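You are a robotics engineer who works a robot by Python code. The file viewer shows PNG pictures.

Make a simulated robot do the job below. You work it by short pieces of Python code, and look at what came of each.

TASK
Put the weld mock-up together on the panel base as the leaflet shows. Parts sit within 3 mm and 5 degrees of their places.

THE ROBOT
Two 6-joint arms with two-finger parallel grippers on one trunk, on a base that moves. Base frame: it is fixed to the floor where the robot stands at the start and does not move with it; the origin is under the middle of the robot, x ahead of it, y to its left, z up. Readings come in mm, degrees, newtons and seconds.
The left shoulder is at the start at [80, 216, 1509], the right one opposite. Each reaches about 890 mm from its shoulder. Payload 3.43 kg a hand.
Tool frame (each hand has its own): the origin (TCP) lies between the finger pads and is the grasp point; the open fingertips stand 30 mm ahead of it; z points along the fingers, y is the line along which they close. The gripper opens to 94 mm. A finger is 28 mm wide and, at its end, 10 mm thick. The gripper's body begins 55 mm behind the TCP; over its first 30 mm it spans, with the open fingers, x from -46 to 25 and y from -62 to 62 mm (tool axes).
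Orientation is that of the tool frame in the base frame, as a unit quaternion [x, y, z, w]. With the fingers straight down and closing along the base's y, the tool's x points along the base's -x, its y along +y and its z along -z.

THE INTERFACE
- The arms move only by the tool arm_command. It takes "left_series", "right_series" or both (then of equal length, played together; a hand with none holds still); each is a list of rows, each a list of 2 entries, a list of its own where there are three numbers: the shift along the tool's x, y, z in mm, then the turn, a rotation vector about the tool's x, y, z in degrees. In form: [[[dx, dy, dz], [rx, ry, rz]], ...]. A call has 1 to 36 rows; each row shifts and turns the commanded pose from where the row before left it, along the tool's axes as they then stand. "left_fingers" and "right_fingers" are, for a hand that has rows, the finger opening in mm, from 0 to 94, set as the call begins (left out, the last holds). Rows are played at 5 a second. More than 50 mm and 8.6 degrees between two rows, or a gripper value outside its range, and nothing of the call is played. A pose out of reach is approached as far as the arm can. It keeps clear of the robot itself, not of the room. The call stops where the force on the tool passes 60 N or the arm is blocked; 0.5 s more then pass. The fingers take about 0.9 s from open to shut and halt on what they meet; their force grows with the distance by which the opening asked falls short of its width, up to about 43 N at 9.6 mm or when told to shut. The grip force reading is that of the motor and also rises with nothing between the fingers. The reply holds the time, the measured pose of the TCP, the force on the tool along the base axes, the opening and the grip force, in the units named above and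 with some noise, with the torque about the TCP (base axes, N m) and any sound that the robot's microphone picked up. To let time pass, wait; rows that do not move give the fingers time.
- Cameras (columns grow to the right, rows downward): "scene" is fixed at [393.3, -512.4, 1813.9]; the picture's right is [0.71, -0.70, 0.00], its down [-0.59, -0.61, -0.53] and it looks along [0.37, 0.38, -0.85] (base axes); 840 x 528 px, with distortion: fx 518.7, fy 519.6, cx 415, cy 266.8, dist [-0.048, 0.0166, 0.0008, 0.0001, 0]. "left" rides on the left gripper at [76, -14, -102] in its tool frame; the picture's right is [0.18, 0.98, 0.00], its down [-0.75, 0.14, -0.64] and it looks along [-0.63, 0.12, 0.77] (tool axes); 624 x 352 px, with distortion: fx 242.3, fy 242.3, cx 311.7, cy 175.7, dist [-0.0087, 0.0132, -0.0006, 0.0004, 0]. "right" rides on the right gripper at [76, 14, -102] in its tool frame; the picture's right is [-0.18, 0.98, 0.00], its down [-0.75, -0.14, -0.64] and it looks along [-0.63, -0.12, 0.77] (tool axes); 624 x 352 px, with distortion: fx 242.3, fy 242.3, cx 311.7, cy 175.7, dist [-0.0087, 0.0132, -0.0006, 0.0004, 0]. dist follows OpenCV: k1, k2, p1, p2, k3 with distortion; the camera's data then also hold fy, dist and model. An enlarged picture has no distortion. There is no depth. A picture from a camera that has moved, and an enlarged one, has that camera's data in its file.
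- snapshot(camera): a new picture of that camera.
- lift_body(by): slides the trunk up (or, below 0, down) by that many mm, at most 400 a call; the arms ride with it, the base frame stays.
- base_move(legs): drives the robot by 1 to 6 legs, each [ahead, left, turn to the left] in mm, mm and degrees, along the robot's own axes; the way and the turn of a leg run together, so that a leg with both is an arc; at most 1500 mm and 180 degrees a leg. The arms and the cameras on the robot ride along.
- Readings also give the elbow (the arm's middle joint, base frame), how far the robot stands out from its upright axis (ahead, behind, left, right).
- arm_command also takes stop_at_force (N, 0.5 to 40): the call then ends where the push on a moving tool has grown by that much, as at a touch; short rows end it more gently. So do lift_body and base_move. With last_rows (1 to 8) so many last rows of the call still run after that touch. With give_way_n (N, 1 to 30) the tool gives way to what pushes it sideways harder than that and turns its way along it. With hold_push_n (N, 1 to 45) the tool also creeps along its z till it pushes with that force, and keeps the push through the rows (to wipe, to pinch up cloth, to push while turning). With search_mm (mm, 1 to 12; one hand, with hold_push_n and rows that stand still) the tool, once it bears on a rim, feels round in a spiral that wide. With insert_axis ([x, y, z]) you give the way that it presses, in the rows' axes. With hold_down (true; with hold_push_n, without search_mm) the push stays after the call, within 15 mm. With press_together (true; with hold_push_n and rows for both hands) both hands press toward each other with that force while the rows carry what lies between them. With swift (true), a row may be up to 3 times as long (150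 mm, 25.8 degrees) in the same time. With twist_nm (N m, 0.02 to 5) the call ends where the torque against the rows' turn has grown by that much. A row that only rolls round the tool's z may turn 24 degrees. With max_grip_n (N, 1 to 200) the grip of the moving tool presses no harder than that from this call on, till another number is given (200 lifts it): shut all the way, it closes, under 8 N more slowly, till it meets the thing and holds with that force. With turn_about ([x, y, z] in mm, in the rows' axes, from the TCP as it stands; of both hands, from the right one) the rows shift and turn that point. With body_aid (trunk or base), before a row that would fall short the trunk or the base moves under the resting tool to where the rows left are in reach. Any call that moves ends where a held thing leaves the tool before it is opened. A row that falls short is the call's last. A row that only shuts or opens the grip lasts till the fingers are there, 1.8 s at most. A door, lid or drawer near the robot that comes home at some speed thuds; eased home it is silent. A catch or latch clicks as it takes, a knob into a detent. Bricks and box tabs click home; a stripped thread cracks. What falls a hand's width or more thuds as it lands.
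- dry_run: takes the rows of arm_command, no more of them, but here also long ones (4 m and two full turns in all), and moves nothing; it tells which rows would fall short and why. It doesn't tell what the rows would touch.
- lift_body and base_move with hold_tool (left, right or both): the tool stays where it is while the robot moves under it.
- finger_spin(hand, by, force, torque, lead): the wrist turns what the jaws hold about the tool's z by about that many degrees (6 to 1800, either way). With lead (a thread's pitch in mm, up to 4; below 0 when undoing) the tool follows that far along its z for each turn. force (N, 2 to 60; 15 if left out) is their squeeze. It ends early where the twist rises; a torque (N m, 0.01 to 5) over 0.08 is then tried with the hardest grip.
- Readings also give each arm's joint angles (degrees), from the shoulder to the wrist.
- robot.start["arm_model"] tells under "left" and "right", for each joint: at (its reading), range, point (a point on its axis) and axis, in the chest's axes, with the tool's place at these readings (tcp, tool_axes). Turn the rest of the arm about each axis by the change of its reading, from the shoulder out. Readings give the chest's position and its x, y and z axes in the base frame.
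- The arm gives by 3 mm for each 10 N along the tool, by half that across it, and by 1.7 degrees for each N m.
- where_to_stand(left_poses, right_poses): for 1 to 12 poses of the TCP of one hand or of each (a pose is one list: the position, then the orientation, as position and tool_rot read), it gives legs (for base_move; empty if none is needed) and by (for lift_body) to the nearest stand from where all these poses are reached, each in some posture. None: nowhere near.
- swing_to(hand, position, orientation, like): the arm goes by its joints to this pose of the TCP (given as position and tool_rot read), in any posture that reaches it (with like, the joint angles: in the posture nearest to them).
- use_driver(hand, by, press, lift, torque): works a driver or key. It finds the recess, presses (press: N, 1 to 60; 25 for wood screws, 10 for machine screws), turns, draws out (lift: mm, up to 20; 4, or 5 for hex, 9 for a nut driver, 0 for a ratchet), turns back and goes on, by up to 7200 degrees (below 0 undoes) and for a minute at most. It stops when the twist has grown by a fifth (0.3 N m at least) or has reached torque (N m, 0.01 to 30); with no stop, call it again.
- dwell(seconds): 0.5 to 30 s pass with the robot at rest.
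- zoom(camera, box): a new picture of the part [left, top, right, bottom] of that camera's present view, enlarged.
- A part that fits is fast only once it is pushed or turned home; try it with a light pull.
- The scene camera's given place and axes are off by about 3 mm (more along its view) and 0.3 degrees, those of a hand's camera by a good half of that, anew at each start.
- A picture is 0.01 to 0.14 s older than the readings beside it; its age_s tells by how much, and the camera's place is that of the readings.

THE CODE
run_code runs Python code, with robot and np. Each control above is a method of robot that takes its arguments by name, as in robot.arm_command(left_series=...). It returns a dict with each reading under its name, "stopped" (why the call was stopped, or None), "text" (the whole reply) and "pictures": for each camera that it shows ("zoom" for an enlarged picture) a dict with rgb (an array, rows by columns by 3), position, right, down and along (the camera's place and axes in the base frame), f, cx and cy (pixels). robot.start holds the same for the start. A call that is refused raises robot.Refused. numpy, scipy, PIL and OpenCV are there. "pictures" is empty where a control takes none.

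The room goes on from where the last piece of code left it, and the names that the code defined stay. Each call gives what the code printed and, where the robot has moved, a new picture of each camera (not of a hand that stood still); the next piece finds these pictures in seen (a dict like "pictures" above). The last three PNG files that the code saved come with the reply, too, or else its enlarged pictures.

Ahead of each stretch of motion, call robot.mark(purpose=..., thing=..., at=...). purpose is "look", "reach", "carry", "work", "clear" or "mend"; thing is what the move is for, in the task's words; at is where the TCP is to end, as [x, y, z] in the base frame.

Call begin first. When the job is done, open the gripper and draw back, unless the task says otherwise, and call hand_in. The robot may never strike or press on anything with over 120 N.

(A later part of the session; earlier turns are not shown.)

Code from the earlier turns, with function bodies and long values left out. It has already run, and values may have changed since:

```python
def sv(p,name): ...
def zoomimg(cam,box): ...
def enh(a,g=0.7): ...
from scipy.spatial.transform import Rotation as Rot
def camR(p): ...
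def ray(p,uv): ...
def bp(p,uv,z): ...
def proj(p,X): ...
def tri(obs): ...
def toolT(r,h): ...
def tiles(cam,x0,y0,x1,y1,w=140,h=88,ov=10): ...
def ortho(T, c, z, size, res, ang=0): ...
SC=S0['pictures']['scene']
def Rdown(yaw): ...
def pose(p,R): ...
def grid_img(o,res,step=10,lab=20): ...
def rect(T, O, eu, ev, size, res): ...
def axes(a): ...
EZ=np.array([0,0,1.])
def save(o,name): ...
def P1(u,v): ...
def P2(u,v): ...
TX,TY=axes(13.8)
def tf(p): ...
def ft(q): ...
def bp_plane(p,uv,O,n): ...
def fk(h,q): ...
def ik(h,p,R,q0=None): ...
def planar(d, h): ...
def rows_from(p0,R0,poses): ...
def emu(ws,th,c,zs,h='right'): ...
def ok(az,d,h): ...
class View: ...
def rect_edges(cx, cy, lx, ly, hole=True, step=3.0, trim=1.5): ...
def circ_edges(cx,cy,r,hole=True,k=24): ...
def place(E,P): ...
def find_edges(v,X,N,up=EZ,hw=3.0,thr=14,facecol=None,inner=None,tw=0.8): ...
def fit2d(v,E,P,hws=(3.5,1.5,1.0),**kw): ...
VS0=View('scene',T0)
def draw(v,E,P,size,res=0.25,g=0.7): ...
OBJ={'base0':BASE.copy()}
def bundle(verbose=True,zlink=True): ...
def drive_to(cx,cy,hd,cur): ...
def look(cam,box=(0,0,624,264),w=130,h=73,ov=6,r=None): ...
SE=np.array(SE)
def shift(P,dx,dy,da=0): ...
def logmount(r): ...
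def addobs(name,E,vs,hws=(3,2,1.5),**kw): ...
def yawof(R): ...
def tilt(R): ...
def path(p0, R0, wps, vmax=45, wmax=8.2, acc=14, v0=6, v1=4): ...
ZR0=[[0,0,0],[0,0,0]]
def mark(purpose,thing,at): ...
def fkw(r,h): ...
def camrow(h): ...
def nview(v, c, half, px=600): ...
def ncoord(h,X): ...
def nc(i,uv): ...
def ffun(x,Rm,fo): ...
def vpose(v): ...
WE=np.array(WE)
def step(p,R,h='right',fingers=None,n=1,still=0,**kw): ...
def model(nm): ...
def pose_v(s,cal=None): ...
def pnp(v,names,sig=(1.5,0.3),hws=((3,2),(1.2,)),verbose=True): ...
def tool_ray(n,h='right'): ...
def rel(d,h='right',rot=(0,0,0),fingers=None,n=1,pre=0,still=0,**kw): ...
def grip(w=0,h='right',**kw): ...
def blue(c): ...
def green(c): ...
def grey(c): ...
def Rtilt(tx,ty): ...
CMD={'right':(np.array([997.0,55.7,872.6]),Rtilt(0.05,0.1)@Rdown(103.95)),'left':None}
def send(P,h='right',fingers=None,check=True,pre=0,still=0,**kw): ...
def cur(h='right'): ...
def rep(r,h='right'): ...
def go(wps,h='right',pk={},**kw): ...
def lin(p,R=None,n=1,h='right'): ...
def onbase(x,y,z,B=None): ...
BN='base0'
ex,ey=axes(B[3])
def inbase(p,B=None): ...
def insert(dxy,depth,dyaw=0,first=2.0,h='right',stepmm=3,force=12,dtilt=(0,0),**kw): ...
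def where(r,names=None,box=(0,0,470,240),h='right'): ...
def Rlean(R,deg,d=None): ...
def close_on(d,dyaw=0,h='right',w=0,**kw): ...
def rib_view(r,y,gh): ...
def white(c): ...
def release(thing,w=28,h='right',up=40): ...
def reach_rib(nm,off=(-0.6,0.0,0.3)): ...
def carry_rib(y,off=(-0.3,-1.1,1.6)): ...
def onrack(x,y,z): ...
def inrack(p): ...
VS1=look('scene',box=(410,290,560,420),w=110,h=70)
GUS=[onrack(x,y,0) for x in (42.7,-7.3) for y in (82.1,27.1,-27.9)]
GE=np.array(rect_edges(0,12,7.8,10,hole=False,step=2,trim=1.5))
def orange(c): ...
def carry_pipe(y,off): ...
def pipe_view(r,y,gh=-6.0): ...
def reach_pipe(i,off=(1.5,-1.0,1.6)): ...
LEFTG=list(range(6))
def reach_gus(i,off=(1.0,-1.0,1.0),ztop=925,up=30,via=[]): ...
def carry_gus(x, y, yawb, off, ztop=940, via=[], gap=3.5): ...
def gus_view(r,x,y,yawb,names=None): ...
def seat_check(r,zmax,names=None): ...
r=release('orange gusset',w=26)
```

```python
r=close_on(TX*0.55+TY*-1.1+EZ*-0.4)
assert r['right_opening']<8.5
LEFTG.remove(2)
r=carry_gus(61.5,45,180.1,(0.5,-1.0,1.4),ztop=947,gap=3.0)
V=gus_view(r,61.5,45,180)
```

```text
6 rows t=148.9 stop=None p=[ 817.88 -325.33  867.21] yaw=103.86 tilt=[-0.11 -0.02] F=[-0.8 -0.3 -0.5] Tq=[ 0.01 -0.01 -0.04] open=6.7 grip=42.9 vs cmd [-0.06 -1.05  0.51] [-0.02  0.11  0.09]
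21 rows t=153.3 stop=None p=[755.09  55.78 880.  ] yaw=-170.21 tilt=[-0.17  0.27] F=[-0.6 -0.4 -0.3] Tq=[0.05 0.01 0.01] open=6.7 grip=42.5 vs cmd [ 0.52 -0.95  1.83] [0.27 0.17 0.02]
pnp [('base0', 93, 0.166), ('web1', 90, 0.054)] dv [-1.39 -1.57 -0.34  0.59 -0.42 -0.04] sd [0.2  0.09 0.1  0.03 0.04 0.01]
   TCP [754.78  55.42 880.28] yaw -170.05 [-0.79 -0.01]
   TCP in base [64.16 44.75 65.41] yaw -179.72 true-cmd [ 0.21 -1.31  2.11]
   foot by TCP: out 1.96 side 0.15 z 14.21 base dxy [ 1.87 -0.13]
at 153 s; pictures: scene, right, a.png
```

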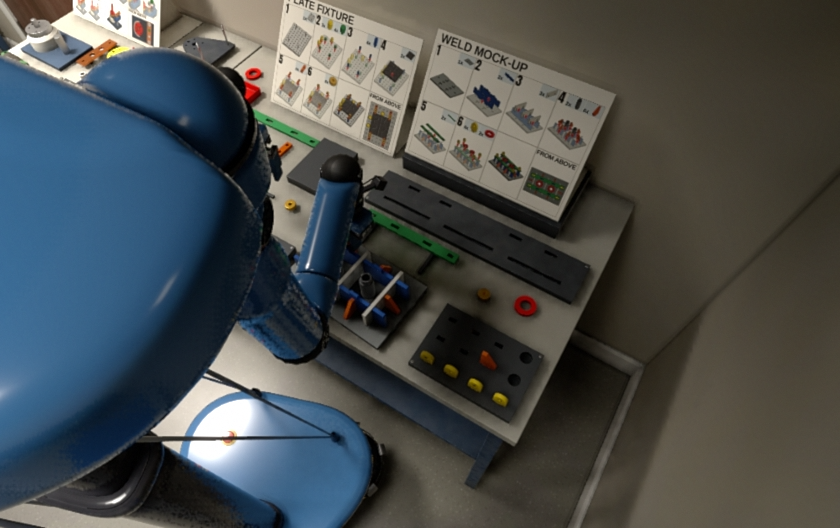

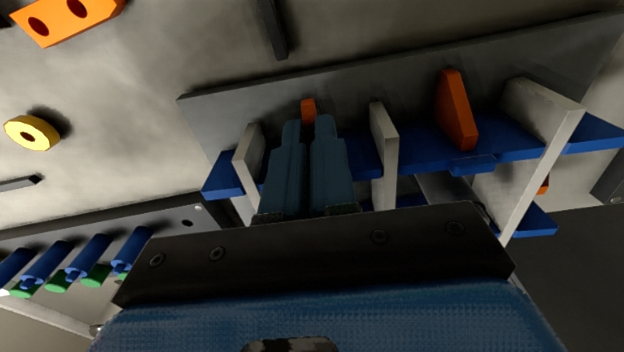

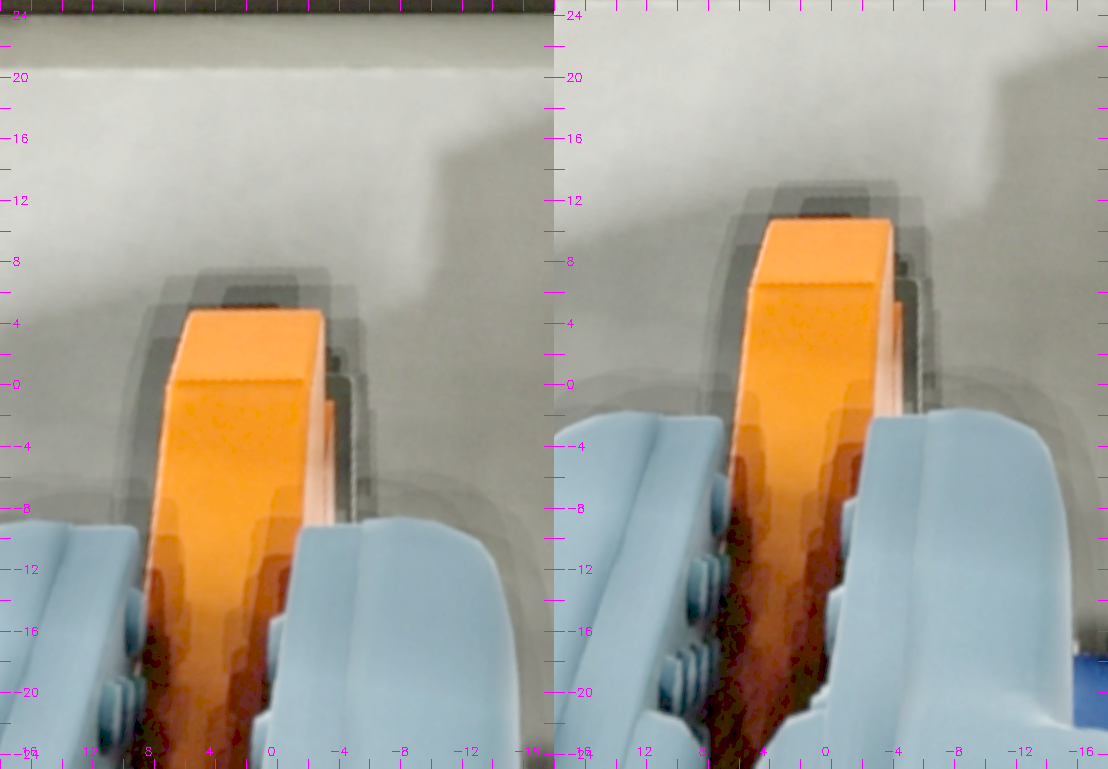

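```python
V=gus_view(r,61.5,45,180,names=[BN])
for i in (1,):
    o=fit2d(V,WE,OBJ['web%d'%i],hws=(1.5,1),facecol=blue,thr=5,inner=1.6)
    if o: print('web',inbase(o['P'][:3]),round(o['P'][3]-OBJ[BN][3],2),o['n'],o['mad'])
```

```text
pnp [('base0', 76, 0.102)] dv [-1.12 -0.13 -0.86  0.23 -0.34 -0.09] sd [0.47 0.24 0.2  0.07 0.08 0.03]
   TCP [754.64  55.3  881.1 ] yaw -170.13 [-0.43  0.01]
   TCP in base [64.01 44.65 66.22] yaw -179.8 true-cmd [ 0.07 -1.43  2.92]
   foot by TCP: out 2.13 side 0.28 z 15.03 base dxy [ 2.08 -0.27]
web [39.32 -0.49 50.  ] -0.13 91 0.057691546323129866
at 153 s; pictures: a.png
```

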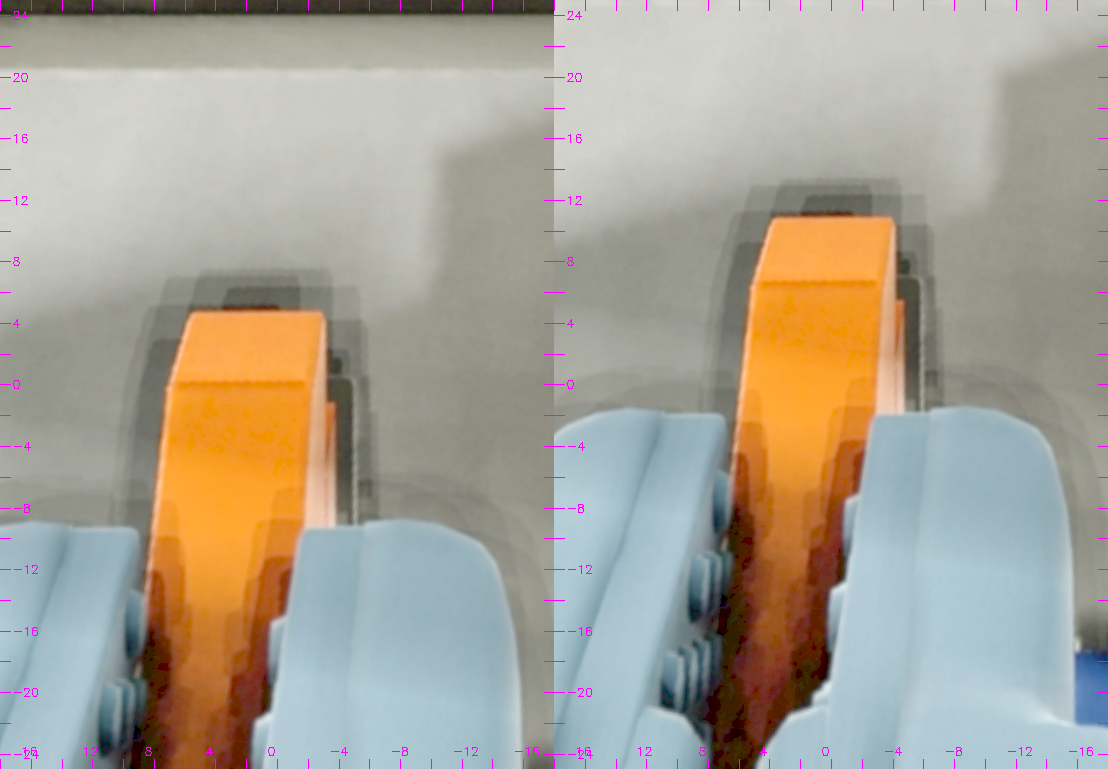

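```python
r=insert((-1.55,-0.55),14.4+0.8,dyaw=-0.1,first=0.8,stepmm=3)
V=seat_check(r,52.8)
r=release('orange gusset',w=26)
CMD['left']=(np.array([692.2,300.1,972.0]),Rdown(33.6)); print(r['left_position'],r['left_tool_rot'],r['chest position'])
def send2(PR,PL,rf=None,lf=None,still=0,**kw):
    n=max(len(PR),len(PL))
    rr=rows_from(*CMD['right'],PR); rl=rows_from(*CMD['left'],PL)
    a=dict(right_series=rr+[ZR0]*(n-len(PR)+still),left_series=rl+[ZR0]*(n-len(PL)+still))
    tx=robot.dry_run(**a)['text']; assert 'every row is in reach' in tx,tx
    if rf is not None: a['right_fingers']=rf
    if lf is not None: a['left_fingers']=lf
    r=robot.arm_command(**a,**kw)
    if PR: CMD['right']=PR[-1]
    if PL: CMD['left']=PL[-1]
    rep(r,'left'); rep(r,'right'); return r
hx,hy=axes(33.6); CEN0=np.array([275.,-31,0])
PL=path(*CMD['left'],[(CEN0+hx*600+hy*330+EZ*1080,Rlean(Rdown(33.6),30,hx))],vmax=20,wmax=3)
i=5; p0,R0=CMD['right']; g=GUS[i]+[0,0,51.2]-np.array([0.7,-0.6,1.0]); Rg=Rdown(103.8)
mark('reach','orange gusset',g)
PR=path(p0,R0,[(p0+[0,0,30],R0,0),(np.r_[p0[:2],926],R0,20),(np.r_[g[:2],922],Rg,20),(g,Rg,0)])
print(len(PR),len(PL))
r=send2(PR,PL,lf=70,still=1)
V=look('right',box=(0,0,624,240),r=r); pnp(V,['rack2','gus5']); p,R=vpose(V)
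print('true-cmd',p-CMD['right'][0],'gus-TCP',tf(GUS[i]+EZ*51.2-p),'yaw',round(103.87-yawof(R),2))
save(draw(V,GE,OBJ['gus%d'%i],(90,50),0.12,0.5),'a.png')
```

```text
8 rows t=155.1 stop=None p=[753.3   54.69 865.44] yaw=-170.20 tilt=[-0.1   0.26] F=[-0.3 -0.5  2.5] Tq=[ 0.03 -0.01  0.  ] open=6.7 grip=42.9 vs cmd [ 0.17 -1.23  2.46] [0.26 0.1  0.13]
pnp [('base0', 61, 0.057)] dv [-0.54  0.51  1.38  0.02  0.16  0.19] sd [0.94 0.34 0.37 0.12 0.17 0.09]
   TCP [752.4   55.02 864.69] yaw -170.23 [-0.2   0.42]
   seated at [61.75 44.75 49.81]
1 rows t=155.9 stop=None p=[753.59  55.31 863.99] yaw=-170.15 tilt=[-0.19  0.22] F=[ 0.4 -0.1 -0.8] Tq=[-0.02  0.02 -0.02] open=25.6 grip=0.0 vs cmd [ 0.46 -0.62  1.01] [0.22 0.19 0.18]
[692.4, 300.7, 971.7] [-0.29, 0.957, 0.0, 0.0] [276.0, -31.1, 1430.1]
18 17
t=160.0 stop=None p=[ 589.97  574.41 1079.73] yaw=33.50 tilt=[24.16 15.88] F=[ 0.4 -0.9 -0.3] Tq=[0.   0.03 0.01] open=69.8 grip=0.0 vs cmd [-2.16 -1.49 -0.27] [ 0.07 -0.32 -0.1 ]
t=160.0 stop=None p=[ 770.95 -337.68  867.42] yaw=103.72 tilt=[ 0.05 -0.07] F=[ 0.4  0.4 -0.2] Tq=[-0.02 -0.02  0.02] open=25.6 grip=0.1 vs cmd [ 2.05 -1.45  0.52] [-0.07 -0.05 -0.08]
pnp [('rack2', 51, 0.006), ('gus5', 12, 0.176)] dv [ 0.23 -0.1  -0.02 -0.08 -0.09 -0.06] sd [0.33 0.18 0.26 0.06 0.08 0.07]
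   TCP [ 771.08 -338.12  867.08] yaw 103.64 [-0.09 -0.15]
true-cmd [ 2.18 -1.88  0.18] gus-TCP [-1.13  1.6   0.82] yaw 0.23
at 160 s; pictures: scene, right, left, a.png
```

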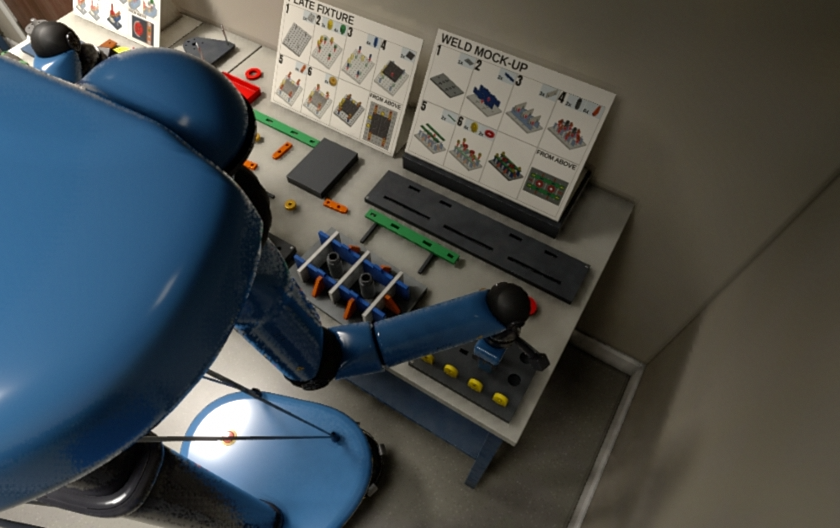

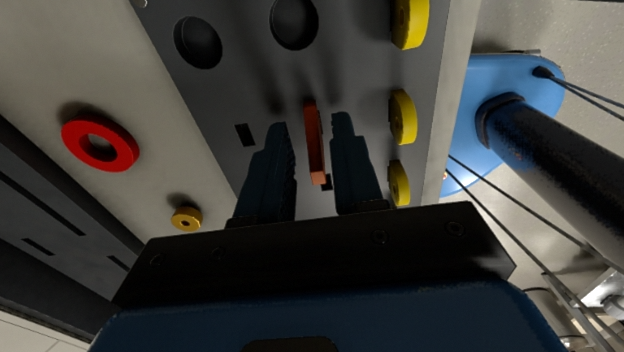

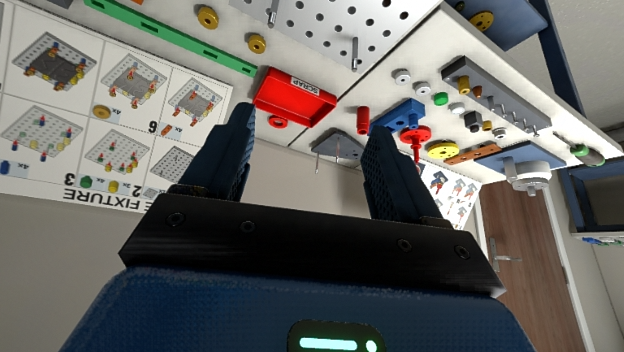

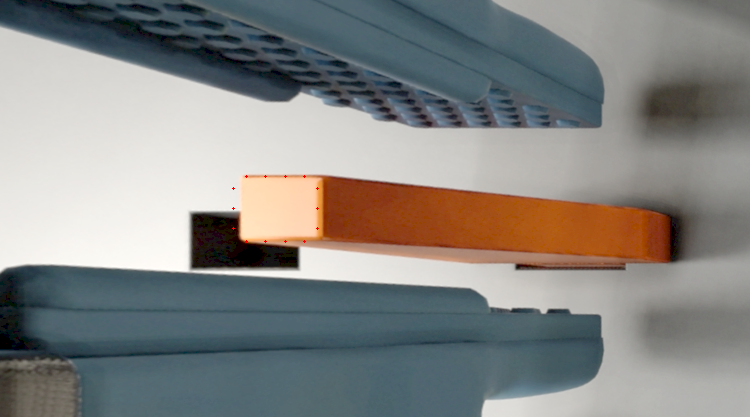

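```python
VS=look('scene',box=(275,215,440,350),w=110,h=70); VS.dv=VS0.dv
E,kw=model('base'); o=fit2d(VS,E,OBJ[BN],hws=(2,1.2),**kw); print('panel now',o['P']-OBJ[BN],o['n'],o['mad'])
save(enh(zoomimg('scene',[275,215,440,350])['rgb'],0.5),'b.png')
r=close_on(TX*-0.9+TY*0.7+EZ*0.5)
assert r['right_opening']<8.5
LEFTG.remove(5)
p0,R0=CMD['right']; Rt=Rdown(OBJ[BN][3]-90+0.0); out=Rt[:,0]
tg=onbase(0,111.5,64.7)+out*3.5-np.array([0.0,-1.2,2.0])
mark('carry','orange gusset',onbase(0,111.5,51.2))
mid=(np.r_[p0[:2],950]+np.r_[tg[:2],950])/2+TX*15
r=go([(p0+[0,0,15],R0,0),(np.r_[p0[:2],950],None,40),(mid,Rdown(8),60),(np.r_[tg[:2]+out[:2]*4,950],Rt,16),(tg,Rt,0)],still=1,pk=dict(wmax=8.5))
V=gus_view(r,0,111.5,-90,names=[BN,'strip1'])
```

```text
panel now [-0.07 -0.06  0.   -0.05] 77 0.03936948450702353
6 rows t=161.3 stop=None p=[ 769.03 -336.8   866.94] yaw=103.71 tilt=[ 0.06 -0.05] F=[0.1 0.5 0.5] Tq=[-0.02  0.    0.01] open=6.6 grip=43.2 vs cmd [ 1.17 -1.03 -0.46] [-0.05 -0.06 -0.09]
29 rows t=167.4 stop=None p=[678.09 114.05 878.1 ] yaw=-80.25 tilt=[-0.25 -0.1 ] F=[0.3 0.4 0.3] Tq=[0.   0.03 0.01] open=6.6 grip=43.1 vs cmd [-1.64 -1.05  0.52] [-0.1   0.25  0.08]
pnp [('base0', 94, 0.06), ('strip1', 86, 0.02)] dv [-0.3   0.84 -0.56 -0.08 -0.2  -0.06] sd [0.14 0.1  0.09 0.03 0.03 0.01]
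   TCP [678.53 113.05 878.05] yaw -80.24 [-0.14 -0.11]
   TCP in base [ -1.33 114.37  63.18] yaw -89.9 true-cmd [-1.2  -2.04  0.48]
   foot by TCP: out 2.80 side -1.47 z 11.98 base dxy [-1.49  2.79]
at 167 s; pictures: scene, right, b.png, a.png
```

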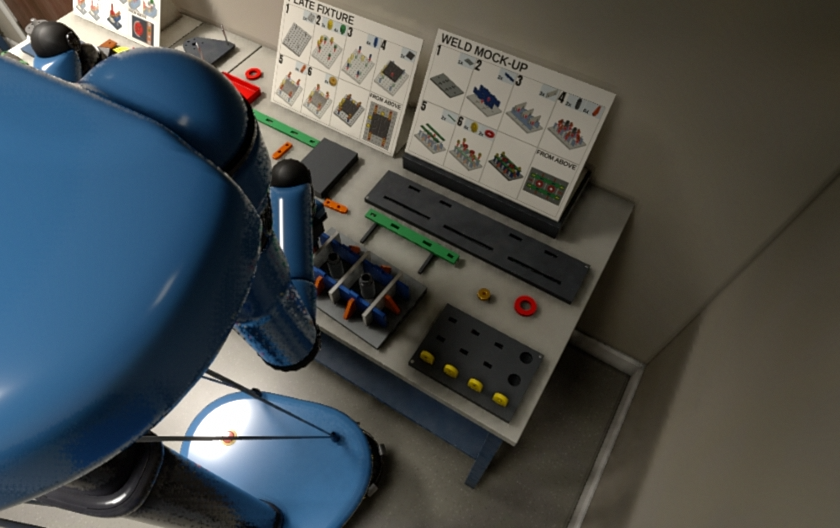

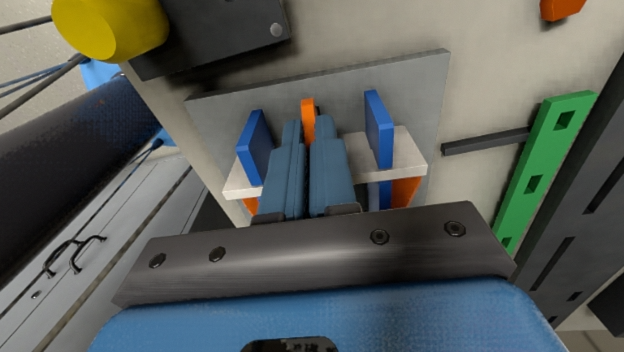

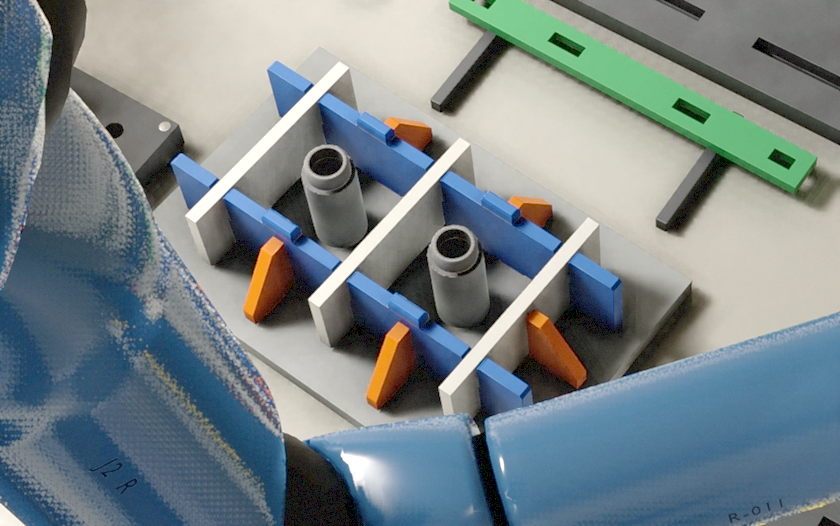

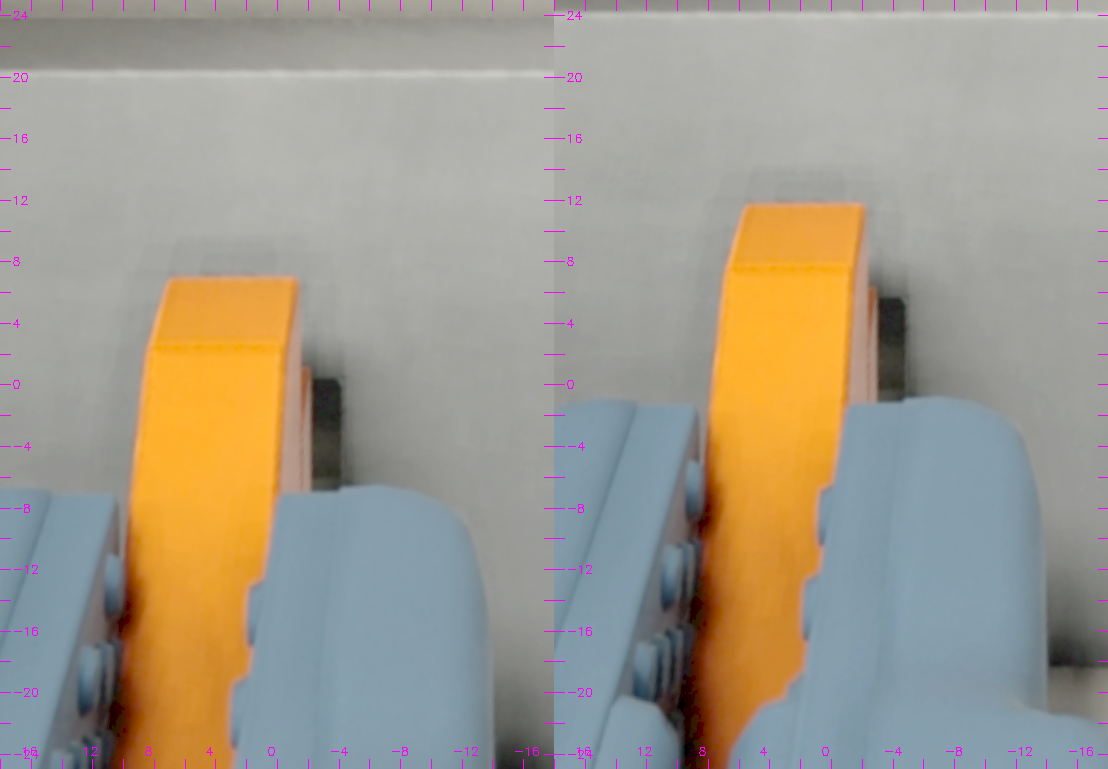

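```python
r=insert((1.4,-2.55),12.0+0.8,dyaw=-0.05,first=0.2,stepmm=2.3)
V=seat_check(r,52.4,names=[BN,'strip1'])
r=release('orange gusset',w=26)
p0,R0=CMD['right']; S=OBJ['strip1']; g=S[:3]+[0,0,23.6]; Rg=Rdown(S[3]-90)
mark('reach','green strip',g)
h0=g+[0,0,12]-np.array([0,-0.6,0.6])
r=send(path(p0,R0,[(p0+[0,0,28],R0,0),(np.r_[p0[:2],915],R0,20),(np.r_[h0[:2],905],Rg,30),(h0,Rg,0)]),still=1,fingers=36)
V=look('right',box=(0,0,624,240),r=r); pnp(V,['strip1',BN]); p,R=vpose(V)
print('true-cmd',p-CMD['right'][0],'strip-TCP',tf(S[:3]-p),'yaw',round(S[3]-90-yawof(R),2))
save(draw(V,SE,S,(200,90),0.16,0.5),'a.png')
```

```text
9 rows t=169.4 stop=None p=[680.86 110.74 865.97] yaw=-80.23 tilt=[-0.4  -0.37] F=[-1.6 -1.6  1.1] Tq=[-0.11  0.12 -0.02] open=6.6 grip=43.2 vs cmd [-0.67 -2.08  1.19] [-0.37  0.4   0.15]
pnp [('base0', 79, 0.09), ('strip1', 58, 0.023)] dv [-0.64  0.33  0.62 -0.02  0.03  0.02] sd [0.2  0.18 0.14 0.06 0.05 0.02]
   TCP [681.02 110.56 866.06] yaw -80.28 [-0.37 -0.35]
   seated at [  0.71 111.5   51.18]
1 rows t=170.6 stop=None p=[681.95 112.72 866.75] yaw=-80.23 tilt=[-0.12 -0.03] F=[-0.9  0.5  0. ] Tq=[0.05 0.   0.02] open=25.8 grip=0.0 vs cmd [ 0.41 -0.1   1.98] [-0.03  0.12  0.15]
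12 rows t=173.1 stop=None p=[882.     3.08 855.73] yaw=-77.21 tilt=[0.1  0.08] F=[-0.4  1.2  0.5] Tq=[0.   0.03 0.04] open=35.8 grip=0.0 vs cmd [ 0.57 -0.18  1.78] [ 0.08 -0.1   0.15]
pnp [('strip1', 81, 0.052), ('base0', 36, 0.01)] dv [ 0.39  0.36  1.48 -0.23 -0.01 -0.15] sd [0.22 0.25 0.16 0.08 0.07 0.06]
   TCP [882.28   2.56 855.54] yaw -77.36 [0.14 0.22]
true-cmd [ 0.84 -0.7   1.59] strip-TCP [ -0.79   0.3  -36.59] yaw -0.01
at 173 s; pictures: scene, right, a.png
```

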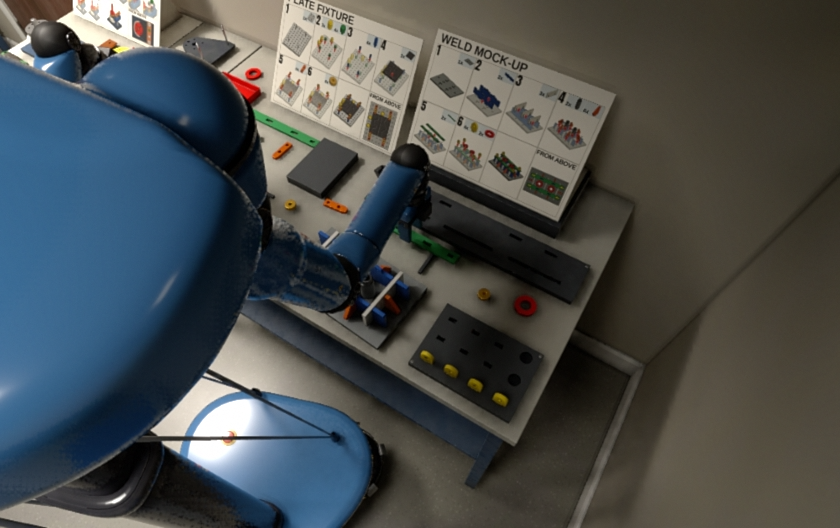

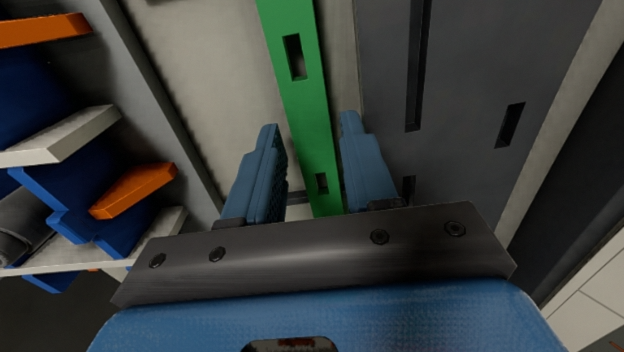

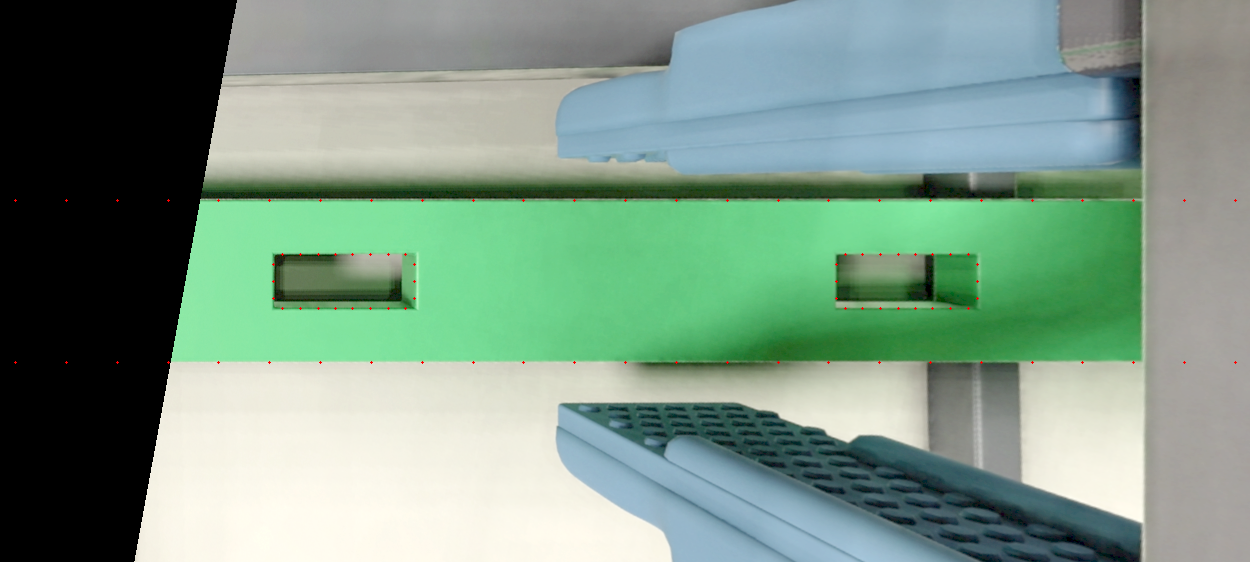

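```python
p0,R0=CMD['right']
r=send(lin(p0+TX*-0.7+TY*0.25-EZ*14.0,n=2),still=1,check=False)
r=send([],fingers=0,still=1,check=False)
assert 23.5<r['right_opening']<27
V=look('right',box=(0,0,624,240),r=r); pnp(V,[BN,'strip1']); p,R=vpose(V); print('strip in hand',R.T@(S[:3]-p))
def carry_strip(x,off,ztop):
    p0,R0=CMD['right']; Rt=Rdown(OBJ[BN][3]-90); tg=onbase(x,0.2,50+30+8+4)-np.array(off)
    mark('carry','green strip',onbase(x,0,80))
    return go([(p0+[0,0,8],R0,0),(np.r_[p0[:2],ztop],None,40),(np.r_[tg[:2],ztop],Rt,14),(tg,Rt,0)],still=2,pk=dict(vmax=36))
r=carry_strip(40,(0,-1.0,1.5),921)
def strip_view(r,x,gh):
    V=look('right',box=(0,0,624,240),r=r); pnp(V,[BN]); p,R=vpose(V)
    print('   TCP in base',inbase(p),'yaw',round(yawof(R)-OBJ[BN][3],2),'true-cmd',p-CMD['right'][0])
    E,kw=model('strip'); o=fit2d(V,E,np.r_[p+R[:,2]*gh,yawof(R)+90],hws=(2.5,1.5,1),**kw)
    print('   strip',inbase(o['P'][:3]),round(o['P'][3]-OBJ[BN][3],2),o['n'],round(o['bias'],2),round(o['mad'],2))
    zt=inbase(o['P'][:3])[2]; ims=[]
    for y in (45,-45):
        ims.append(np.vstack([grid_img(enh(V.rect(onbase(x,y,z),-ey,ex,(40,30),0.06),0.45),0.06,step=2,lab=4) for z in (zt,57.5)]))
    save(np.hstack(ims),'a.png'); return V,o
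V,o=strip_view(r,40,22.6)
```

```text
3 rows t=173.8 stop=None p=[880.     1.51 840.06] yaw=-77.24 tilt=[0.11 0.13] F=[-0.4  0.5  0. ] Tq=[-0.01  0.02  0.02] open=35.8 grip=0.1 vs cmd [-0.7  -1.82  0.11] [ 0.13 -0.11  0.12]
1 rows t=174.6 stop=None p=[880.38   1.84 841.07] yaw=-77.27 tilt=[0.1  0.09] F=[ 0.   0.2 -0.6] Tq=[ 0.03 -0.02 -0.02] open=24.8 grip=42.9 vs cmd [-0.32 -1.49  1.12] [ 0.09 -0.1   0.09]
pnp [('base0', 38, 0.018), ('strip1', 66, 0.057)] dv [ 2.38  0.15 -0.28 -0.28  0.32  0.12] sd [0.18 0.23 0.17 0.07 0.07 0.06]
   TCP [881.79   1.99 841.48] yaw -77.48 [-0.28  0.26]
strip in hand [ 0.61 -0.11 22.53]
11 rows t=176.9 stop=None p=[740.04   7.07 905.92] yaw=-80.46 tilt=[-0.11 -0.28] F=[-0.4  0.4 -0.2] Tq=[ 0.05 -0.02 -0.01] open=24.8 grip=42.9 vs cmd [ 1.6  -1.37  0.54] [-0.28  0.11 -0.13]
pnp [('base0', 98, 0.029)] dv [-1.2  -1.08 -0.36  0.03 -0.11  0.06] sd [0.27 0.24 0.27 0.04 0.06 0.04]
   TCP [739.05   8.46 906.45] yaw -80.46 [-0.03 -0.25]
   TCP in base [40.77  1.1  91.58] yaw -90.13 true-cmd [0.6  0.02 1.08]
   strip [40.63  0.92 68.98] -0.03 60 0.08 0.04
at 177 s; pictures: scene, right, a.png
```

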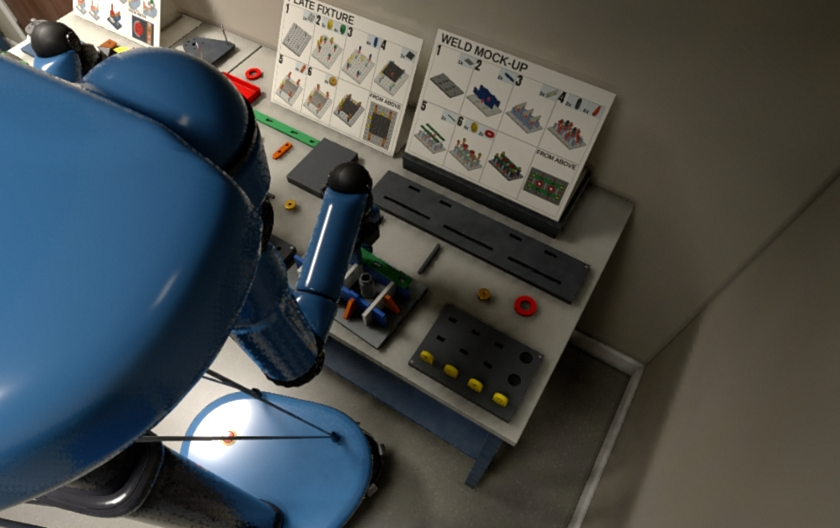

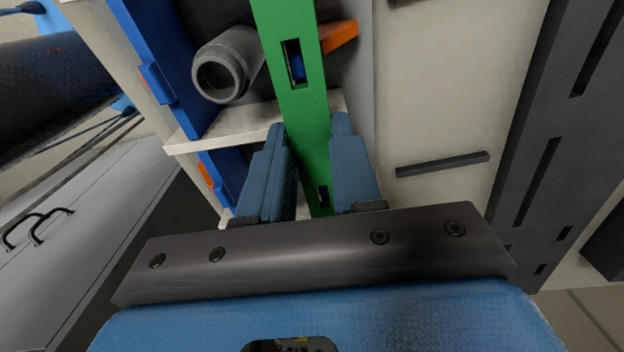

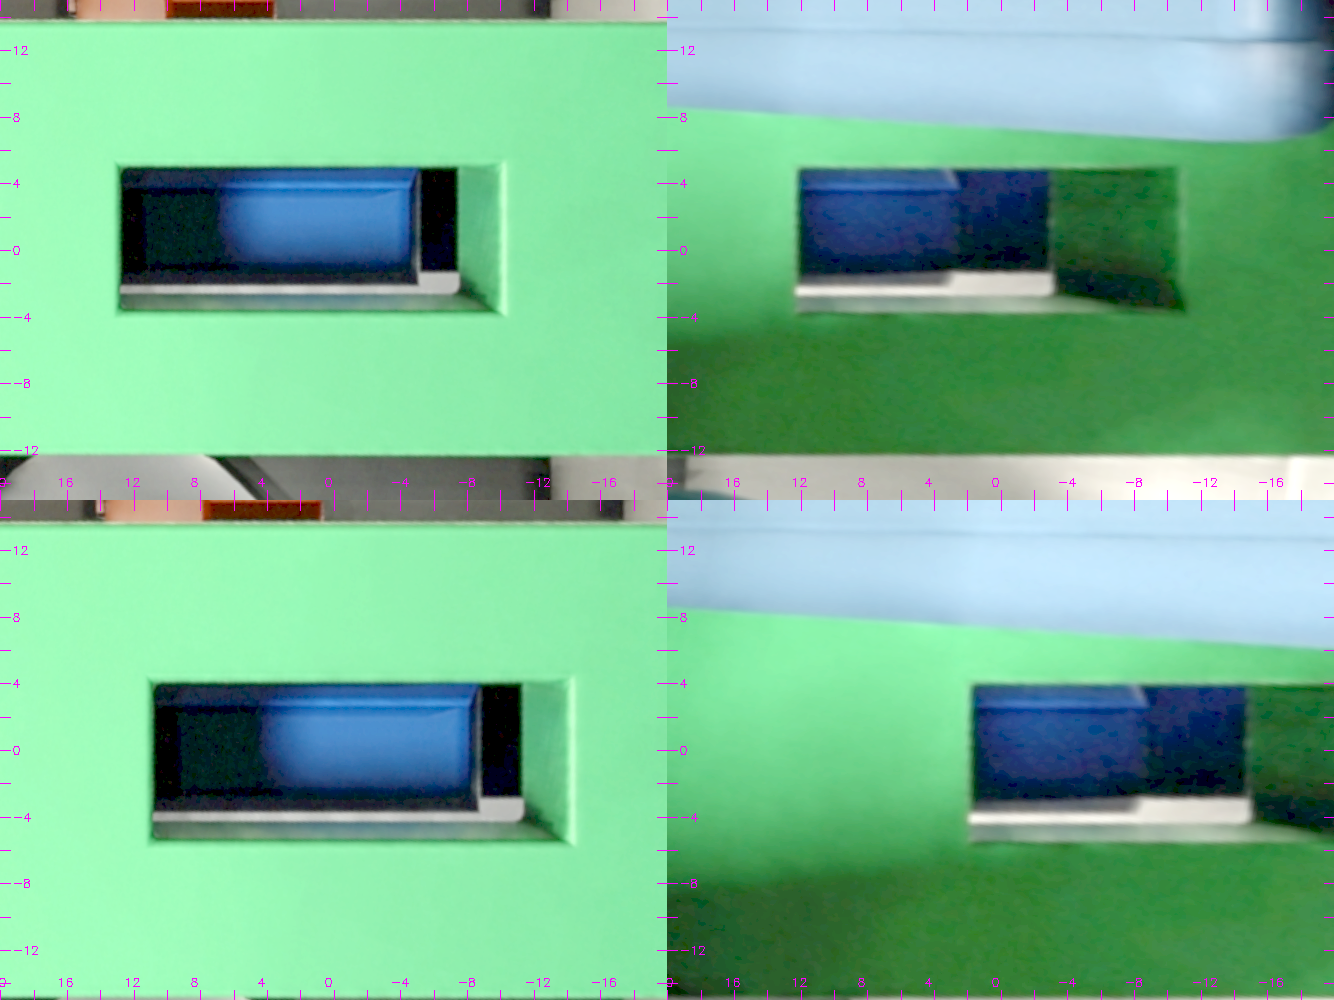

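```python
r=insert((-0.4,-0.4),11.0+0.6,first=1.0,stepmm=2.5,force=8)
V,o=strip_view(r,40,22.6)
```

```text
8 rows t=178.7 stop=None p=[738.67   6.13 894.28] yaw=-80.34 tilt=[-0.    0.03] F=[-0.6  0.8  1.2] Tq=[-0.03 -0.03  0.02] open=24.8 grip=43.2 vs cmd [ 0.56 -1.86  0.51] [ 0.03  0.   -0.01]
pnp [('base0', 74, 0.028)] dv [ 0.36  0.53 -0.99 -0.08  0.1   0.12] sd [0.55 0.35 0.2  0.07 0.11 0.1 ]
   TCP [739.07   5.61 895.06] yaw -80.46 [-0.15 -0.02]
   TCP in base [40.31 -1.71 80.18] yaw -90.13 true-cmd [ 0.95 -2.37  1.28]
   strip [40.12 -1.75 57.58] -0.04 61 0.11 0.02
at 179 s; pictures: scene, right, a.png
```

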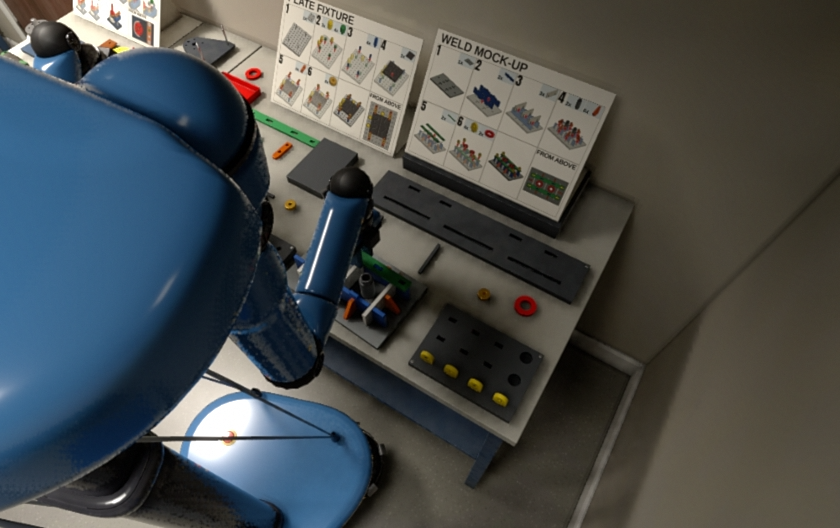

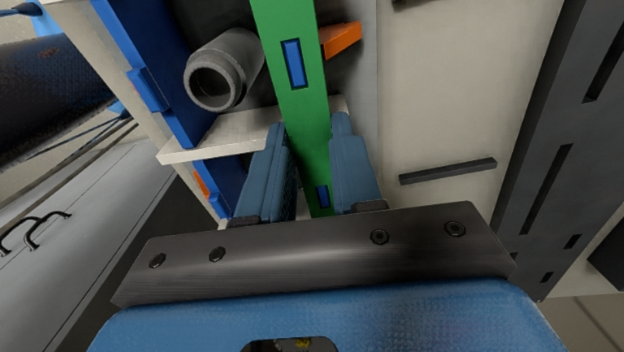

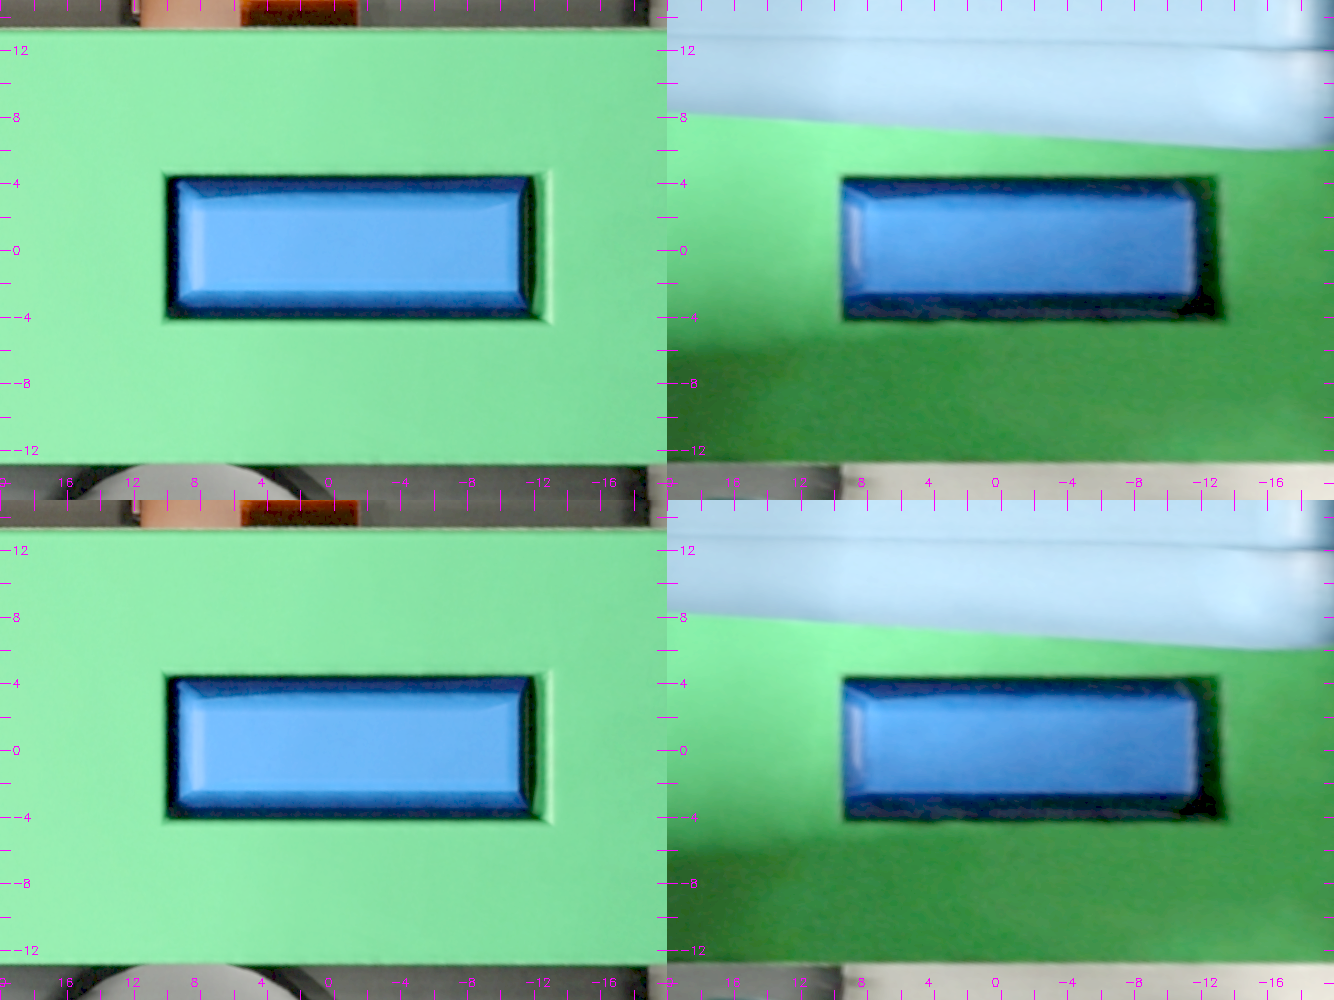

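```python
VL2=look('left',r=r)
sc=robot.snapshot(camera='scene')['pictures']['scene']
pts=[(181,440),(195,410),(235,391),(300,400),(355,420),(375,445),(386,462),(380,485),(368,497),(345,520)]
for zz in (100,200,300):
    q=bp(sc,pts,zz)-CEN0; print(zz,np.round(np.c_[q@hx,q@hy]).tolist(),np.round(np.hypot(q[:,0],q[:,1])))
print('neighbour edge',[tf(bp(SC,uv,803)).round() for uv in [(2,70),(140,144),(92,188),(180,240)]])
print('neighbour leg',tf(bp(SC,(93,170),200)),'leaflet',[tf(bp(SC,uv,803)).round() for uv in [(160,52),(72,15),(272,102),(393,157)]])
def red(c): return c[0]>2.2*c[1] and c[0]>30
RGE=np.array(circ_edges(0,0,12.8,k=24)+circ_edges(0,0,24,hole=False,k=36))
ims=[]
for v,c in ((VS0,[961.6,762.4,813]),(VL2,[961.6,762.4,813]),(VS1,[931,-306,813]),(VS0,[931,-306,813])):
    ims.append(grid_img(enh(v.rect(c,-TY,TX,(100,130),0.25)),0.25))
save(np.hstack(ims),'a.png')
```

```text
100 [[70.0, 364.0], [172.0, 360.0], [262.0, 253.0], [280.0, 25.0], [255.0, -174.0], [190.0, -259.0], [146.0, -306.0], [76.0, -304.0], [34.0, -276.0], [-43.0, -224.0]] [371. 399. 365. 281. 308. 321. 339. 313. 278. 229.]
200 [[56.0, 316.0], [152.0, 312.0], [237.0, 211.0], [254.0, -3.0], [230.0, -191.0], [169.0, -271.0], [128.0, -315.0], [61.0, -313.0], [22.0, -287.0], [-51.0, -239.0]] [320. 347. 318. 254. 299. 319. 340. 319. 288. 244.]
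300 [[42.0, 267.0], [132.0, 264.0], [212.0, 169.0], [228.0, -32.0], [205.0, -208.0], [148.0, -283.0], [110.0, -324.0], [47.0, -323.0], [10.0, -298.0], [-58.0, -253.0]] [270. 295. 271. 230. 292. 319. 342. 326. 298. 259.]
neighbour edge [array([ 731., 1221.,  803.]), array([735., 591., 803.]), array([559., 578., 803.]), array([563., 259., 803.])]
neighbour leg [ 807.01 1353.21  200.  ] leaflet [array([1051.,  851.,  803.]), array([1040., 1274.,  803.]), array([1055.,  388.,  803.]), array([1056.,  -29.,  803.])]
at 179 s; pictures: a.png
```

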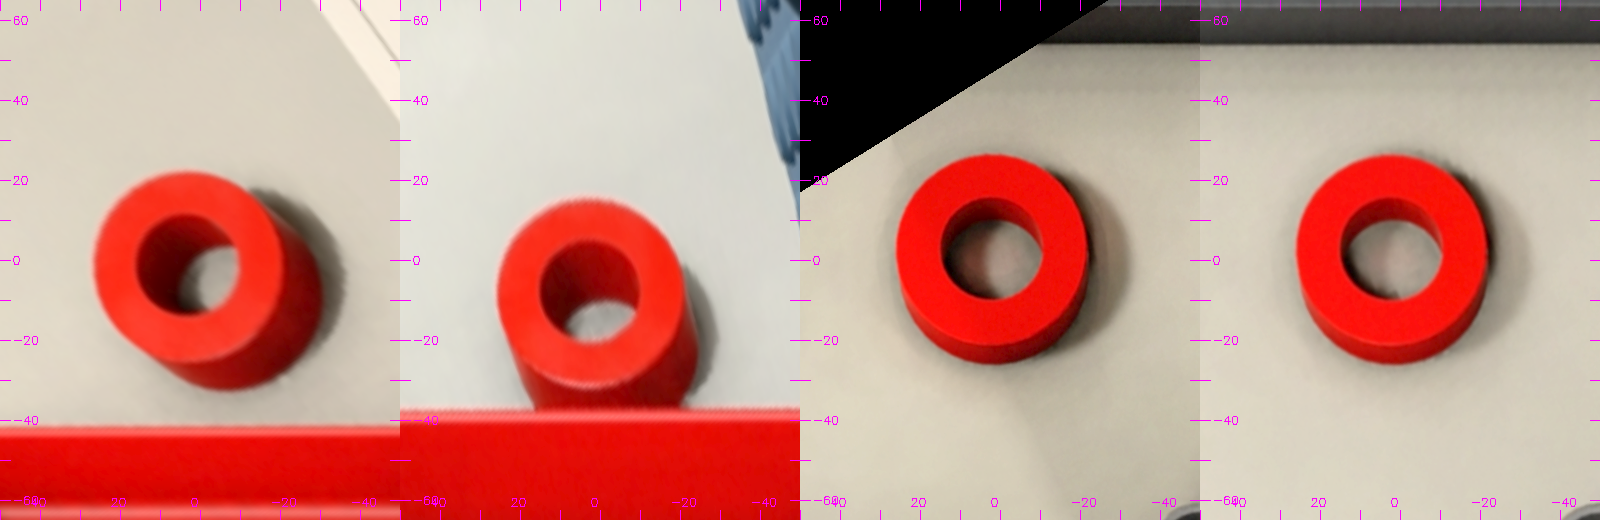

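```python
r=release('green strip',w=36)
p0,R0=CMD['right']; S2=OBJ['strip2']; print(tf(S2[:3]))
tq=tf(S2[:3]); trav=ft([tq[0],tq[1]-566,958]); Rg=Rdown(S2[3]-90)
mark('reach','green strip',S2[:3]+[0,0,25])
r=go([(p0+[0,0,14],R0,0),(np.r_[p0[:2],945],R0,35),(trav,Rg,0)])
V=look('right',box=(0,0,624,240),r=r)
ROB=np.array([275.,-31,33.6])
def moved(r_before,r_after):
    # carry the commanded poses along with the base
    a0=np.array(r_before['robot x, y, heading']); a1=np.array(r_after['robot x, y, heading'])
    Rz=Rot.from_euler('z',a1[2]-a0[2],degrees=True).as_matrix()
    for h in ('left','right'):
        p,R=CMD[h]; CMD[h]=(Rz@(p-np.r_[a0[:2],0])+np.r_[a1[:2],0],Rz@R)
rb=r
d=566*TY; leg=[float(d@hx),float(d@hy),0.0]; print(leg)
r=robot.base_move(legs=[leg]); moved(rb,r); rep(r,'left'); rep(r,'right'); print(r['robot x, y, heading'],tf(np.r_[r['robot x, y, heading'][:2],0]),r['stands out'])
```

```text
1 rows t=179.5 stop=None p=[738.72   6.22 894.09] yaw=-80.34 tilt=[-0.01  0.02] F=[-0.5  0.3  0.1] Tq=[ 0.03 -0.01  0.  ] open=35.9 grip=0.1 vs cmd [ 0.61 -1.77  0.32] [ 0.02  0.01 -0.  ]
[983.62 294.   809.16]
11 rows t=182.2 stop=None p=[1019.16  -30.76  956.4 ] yaw=-76.46 tilt=[-0.24  0.07] F=[-0.3 -0.4 -0.1] Tq=[ 0.02 -0.04 -0.01] open=35.9 grip=0.1 vs cmd [-0.94 -1.23 -1.6 ] [0.07 0.24 0.07]
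[191.72566285883497, 532.5385152280917, 0.0]
t=185.6 stop=None p=[ 445.32 1126.88 1081.5 ] yaw=34.20 tilt=[23.94 16.27] F=[ 0.3  0.  -0.4] Tq=[0.01 0.01 0.03] open=69.8 grip=0.1 vs cmd [-1.17 -5.7   1.5 ] [ 0.19 -0.28 -0.4 ]
t=185.6 stop=None p=[882.74 527.38 957.09] yaw=-75.91 tilt=[-0.13  0.08] F=[ 0.1 -0.6 -0.1] Tq=[0.04 0.02 0.02] open=35.9 grip=0.0 vs cmd [-2.22 -7.34 -0.91] [ 0.08  0.13 -0.38]
[137.9, 519.9, 34.6] [257.93 472.     0.  ] [683.0, 361.0, 379.0, 463.0]
at 186 s; pictures: scene, right, left, 1586_zoom.png, 1587_zoom.png, 1588_zoom.png
```

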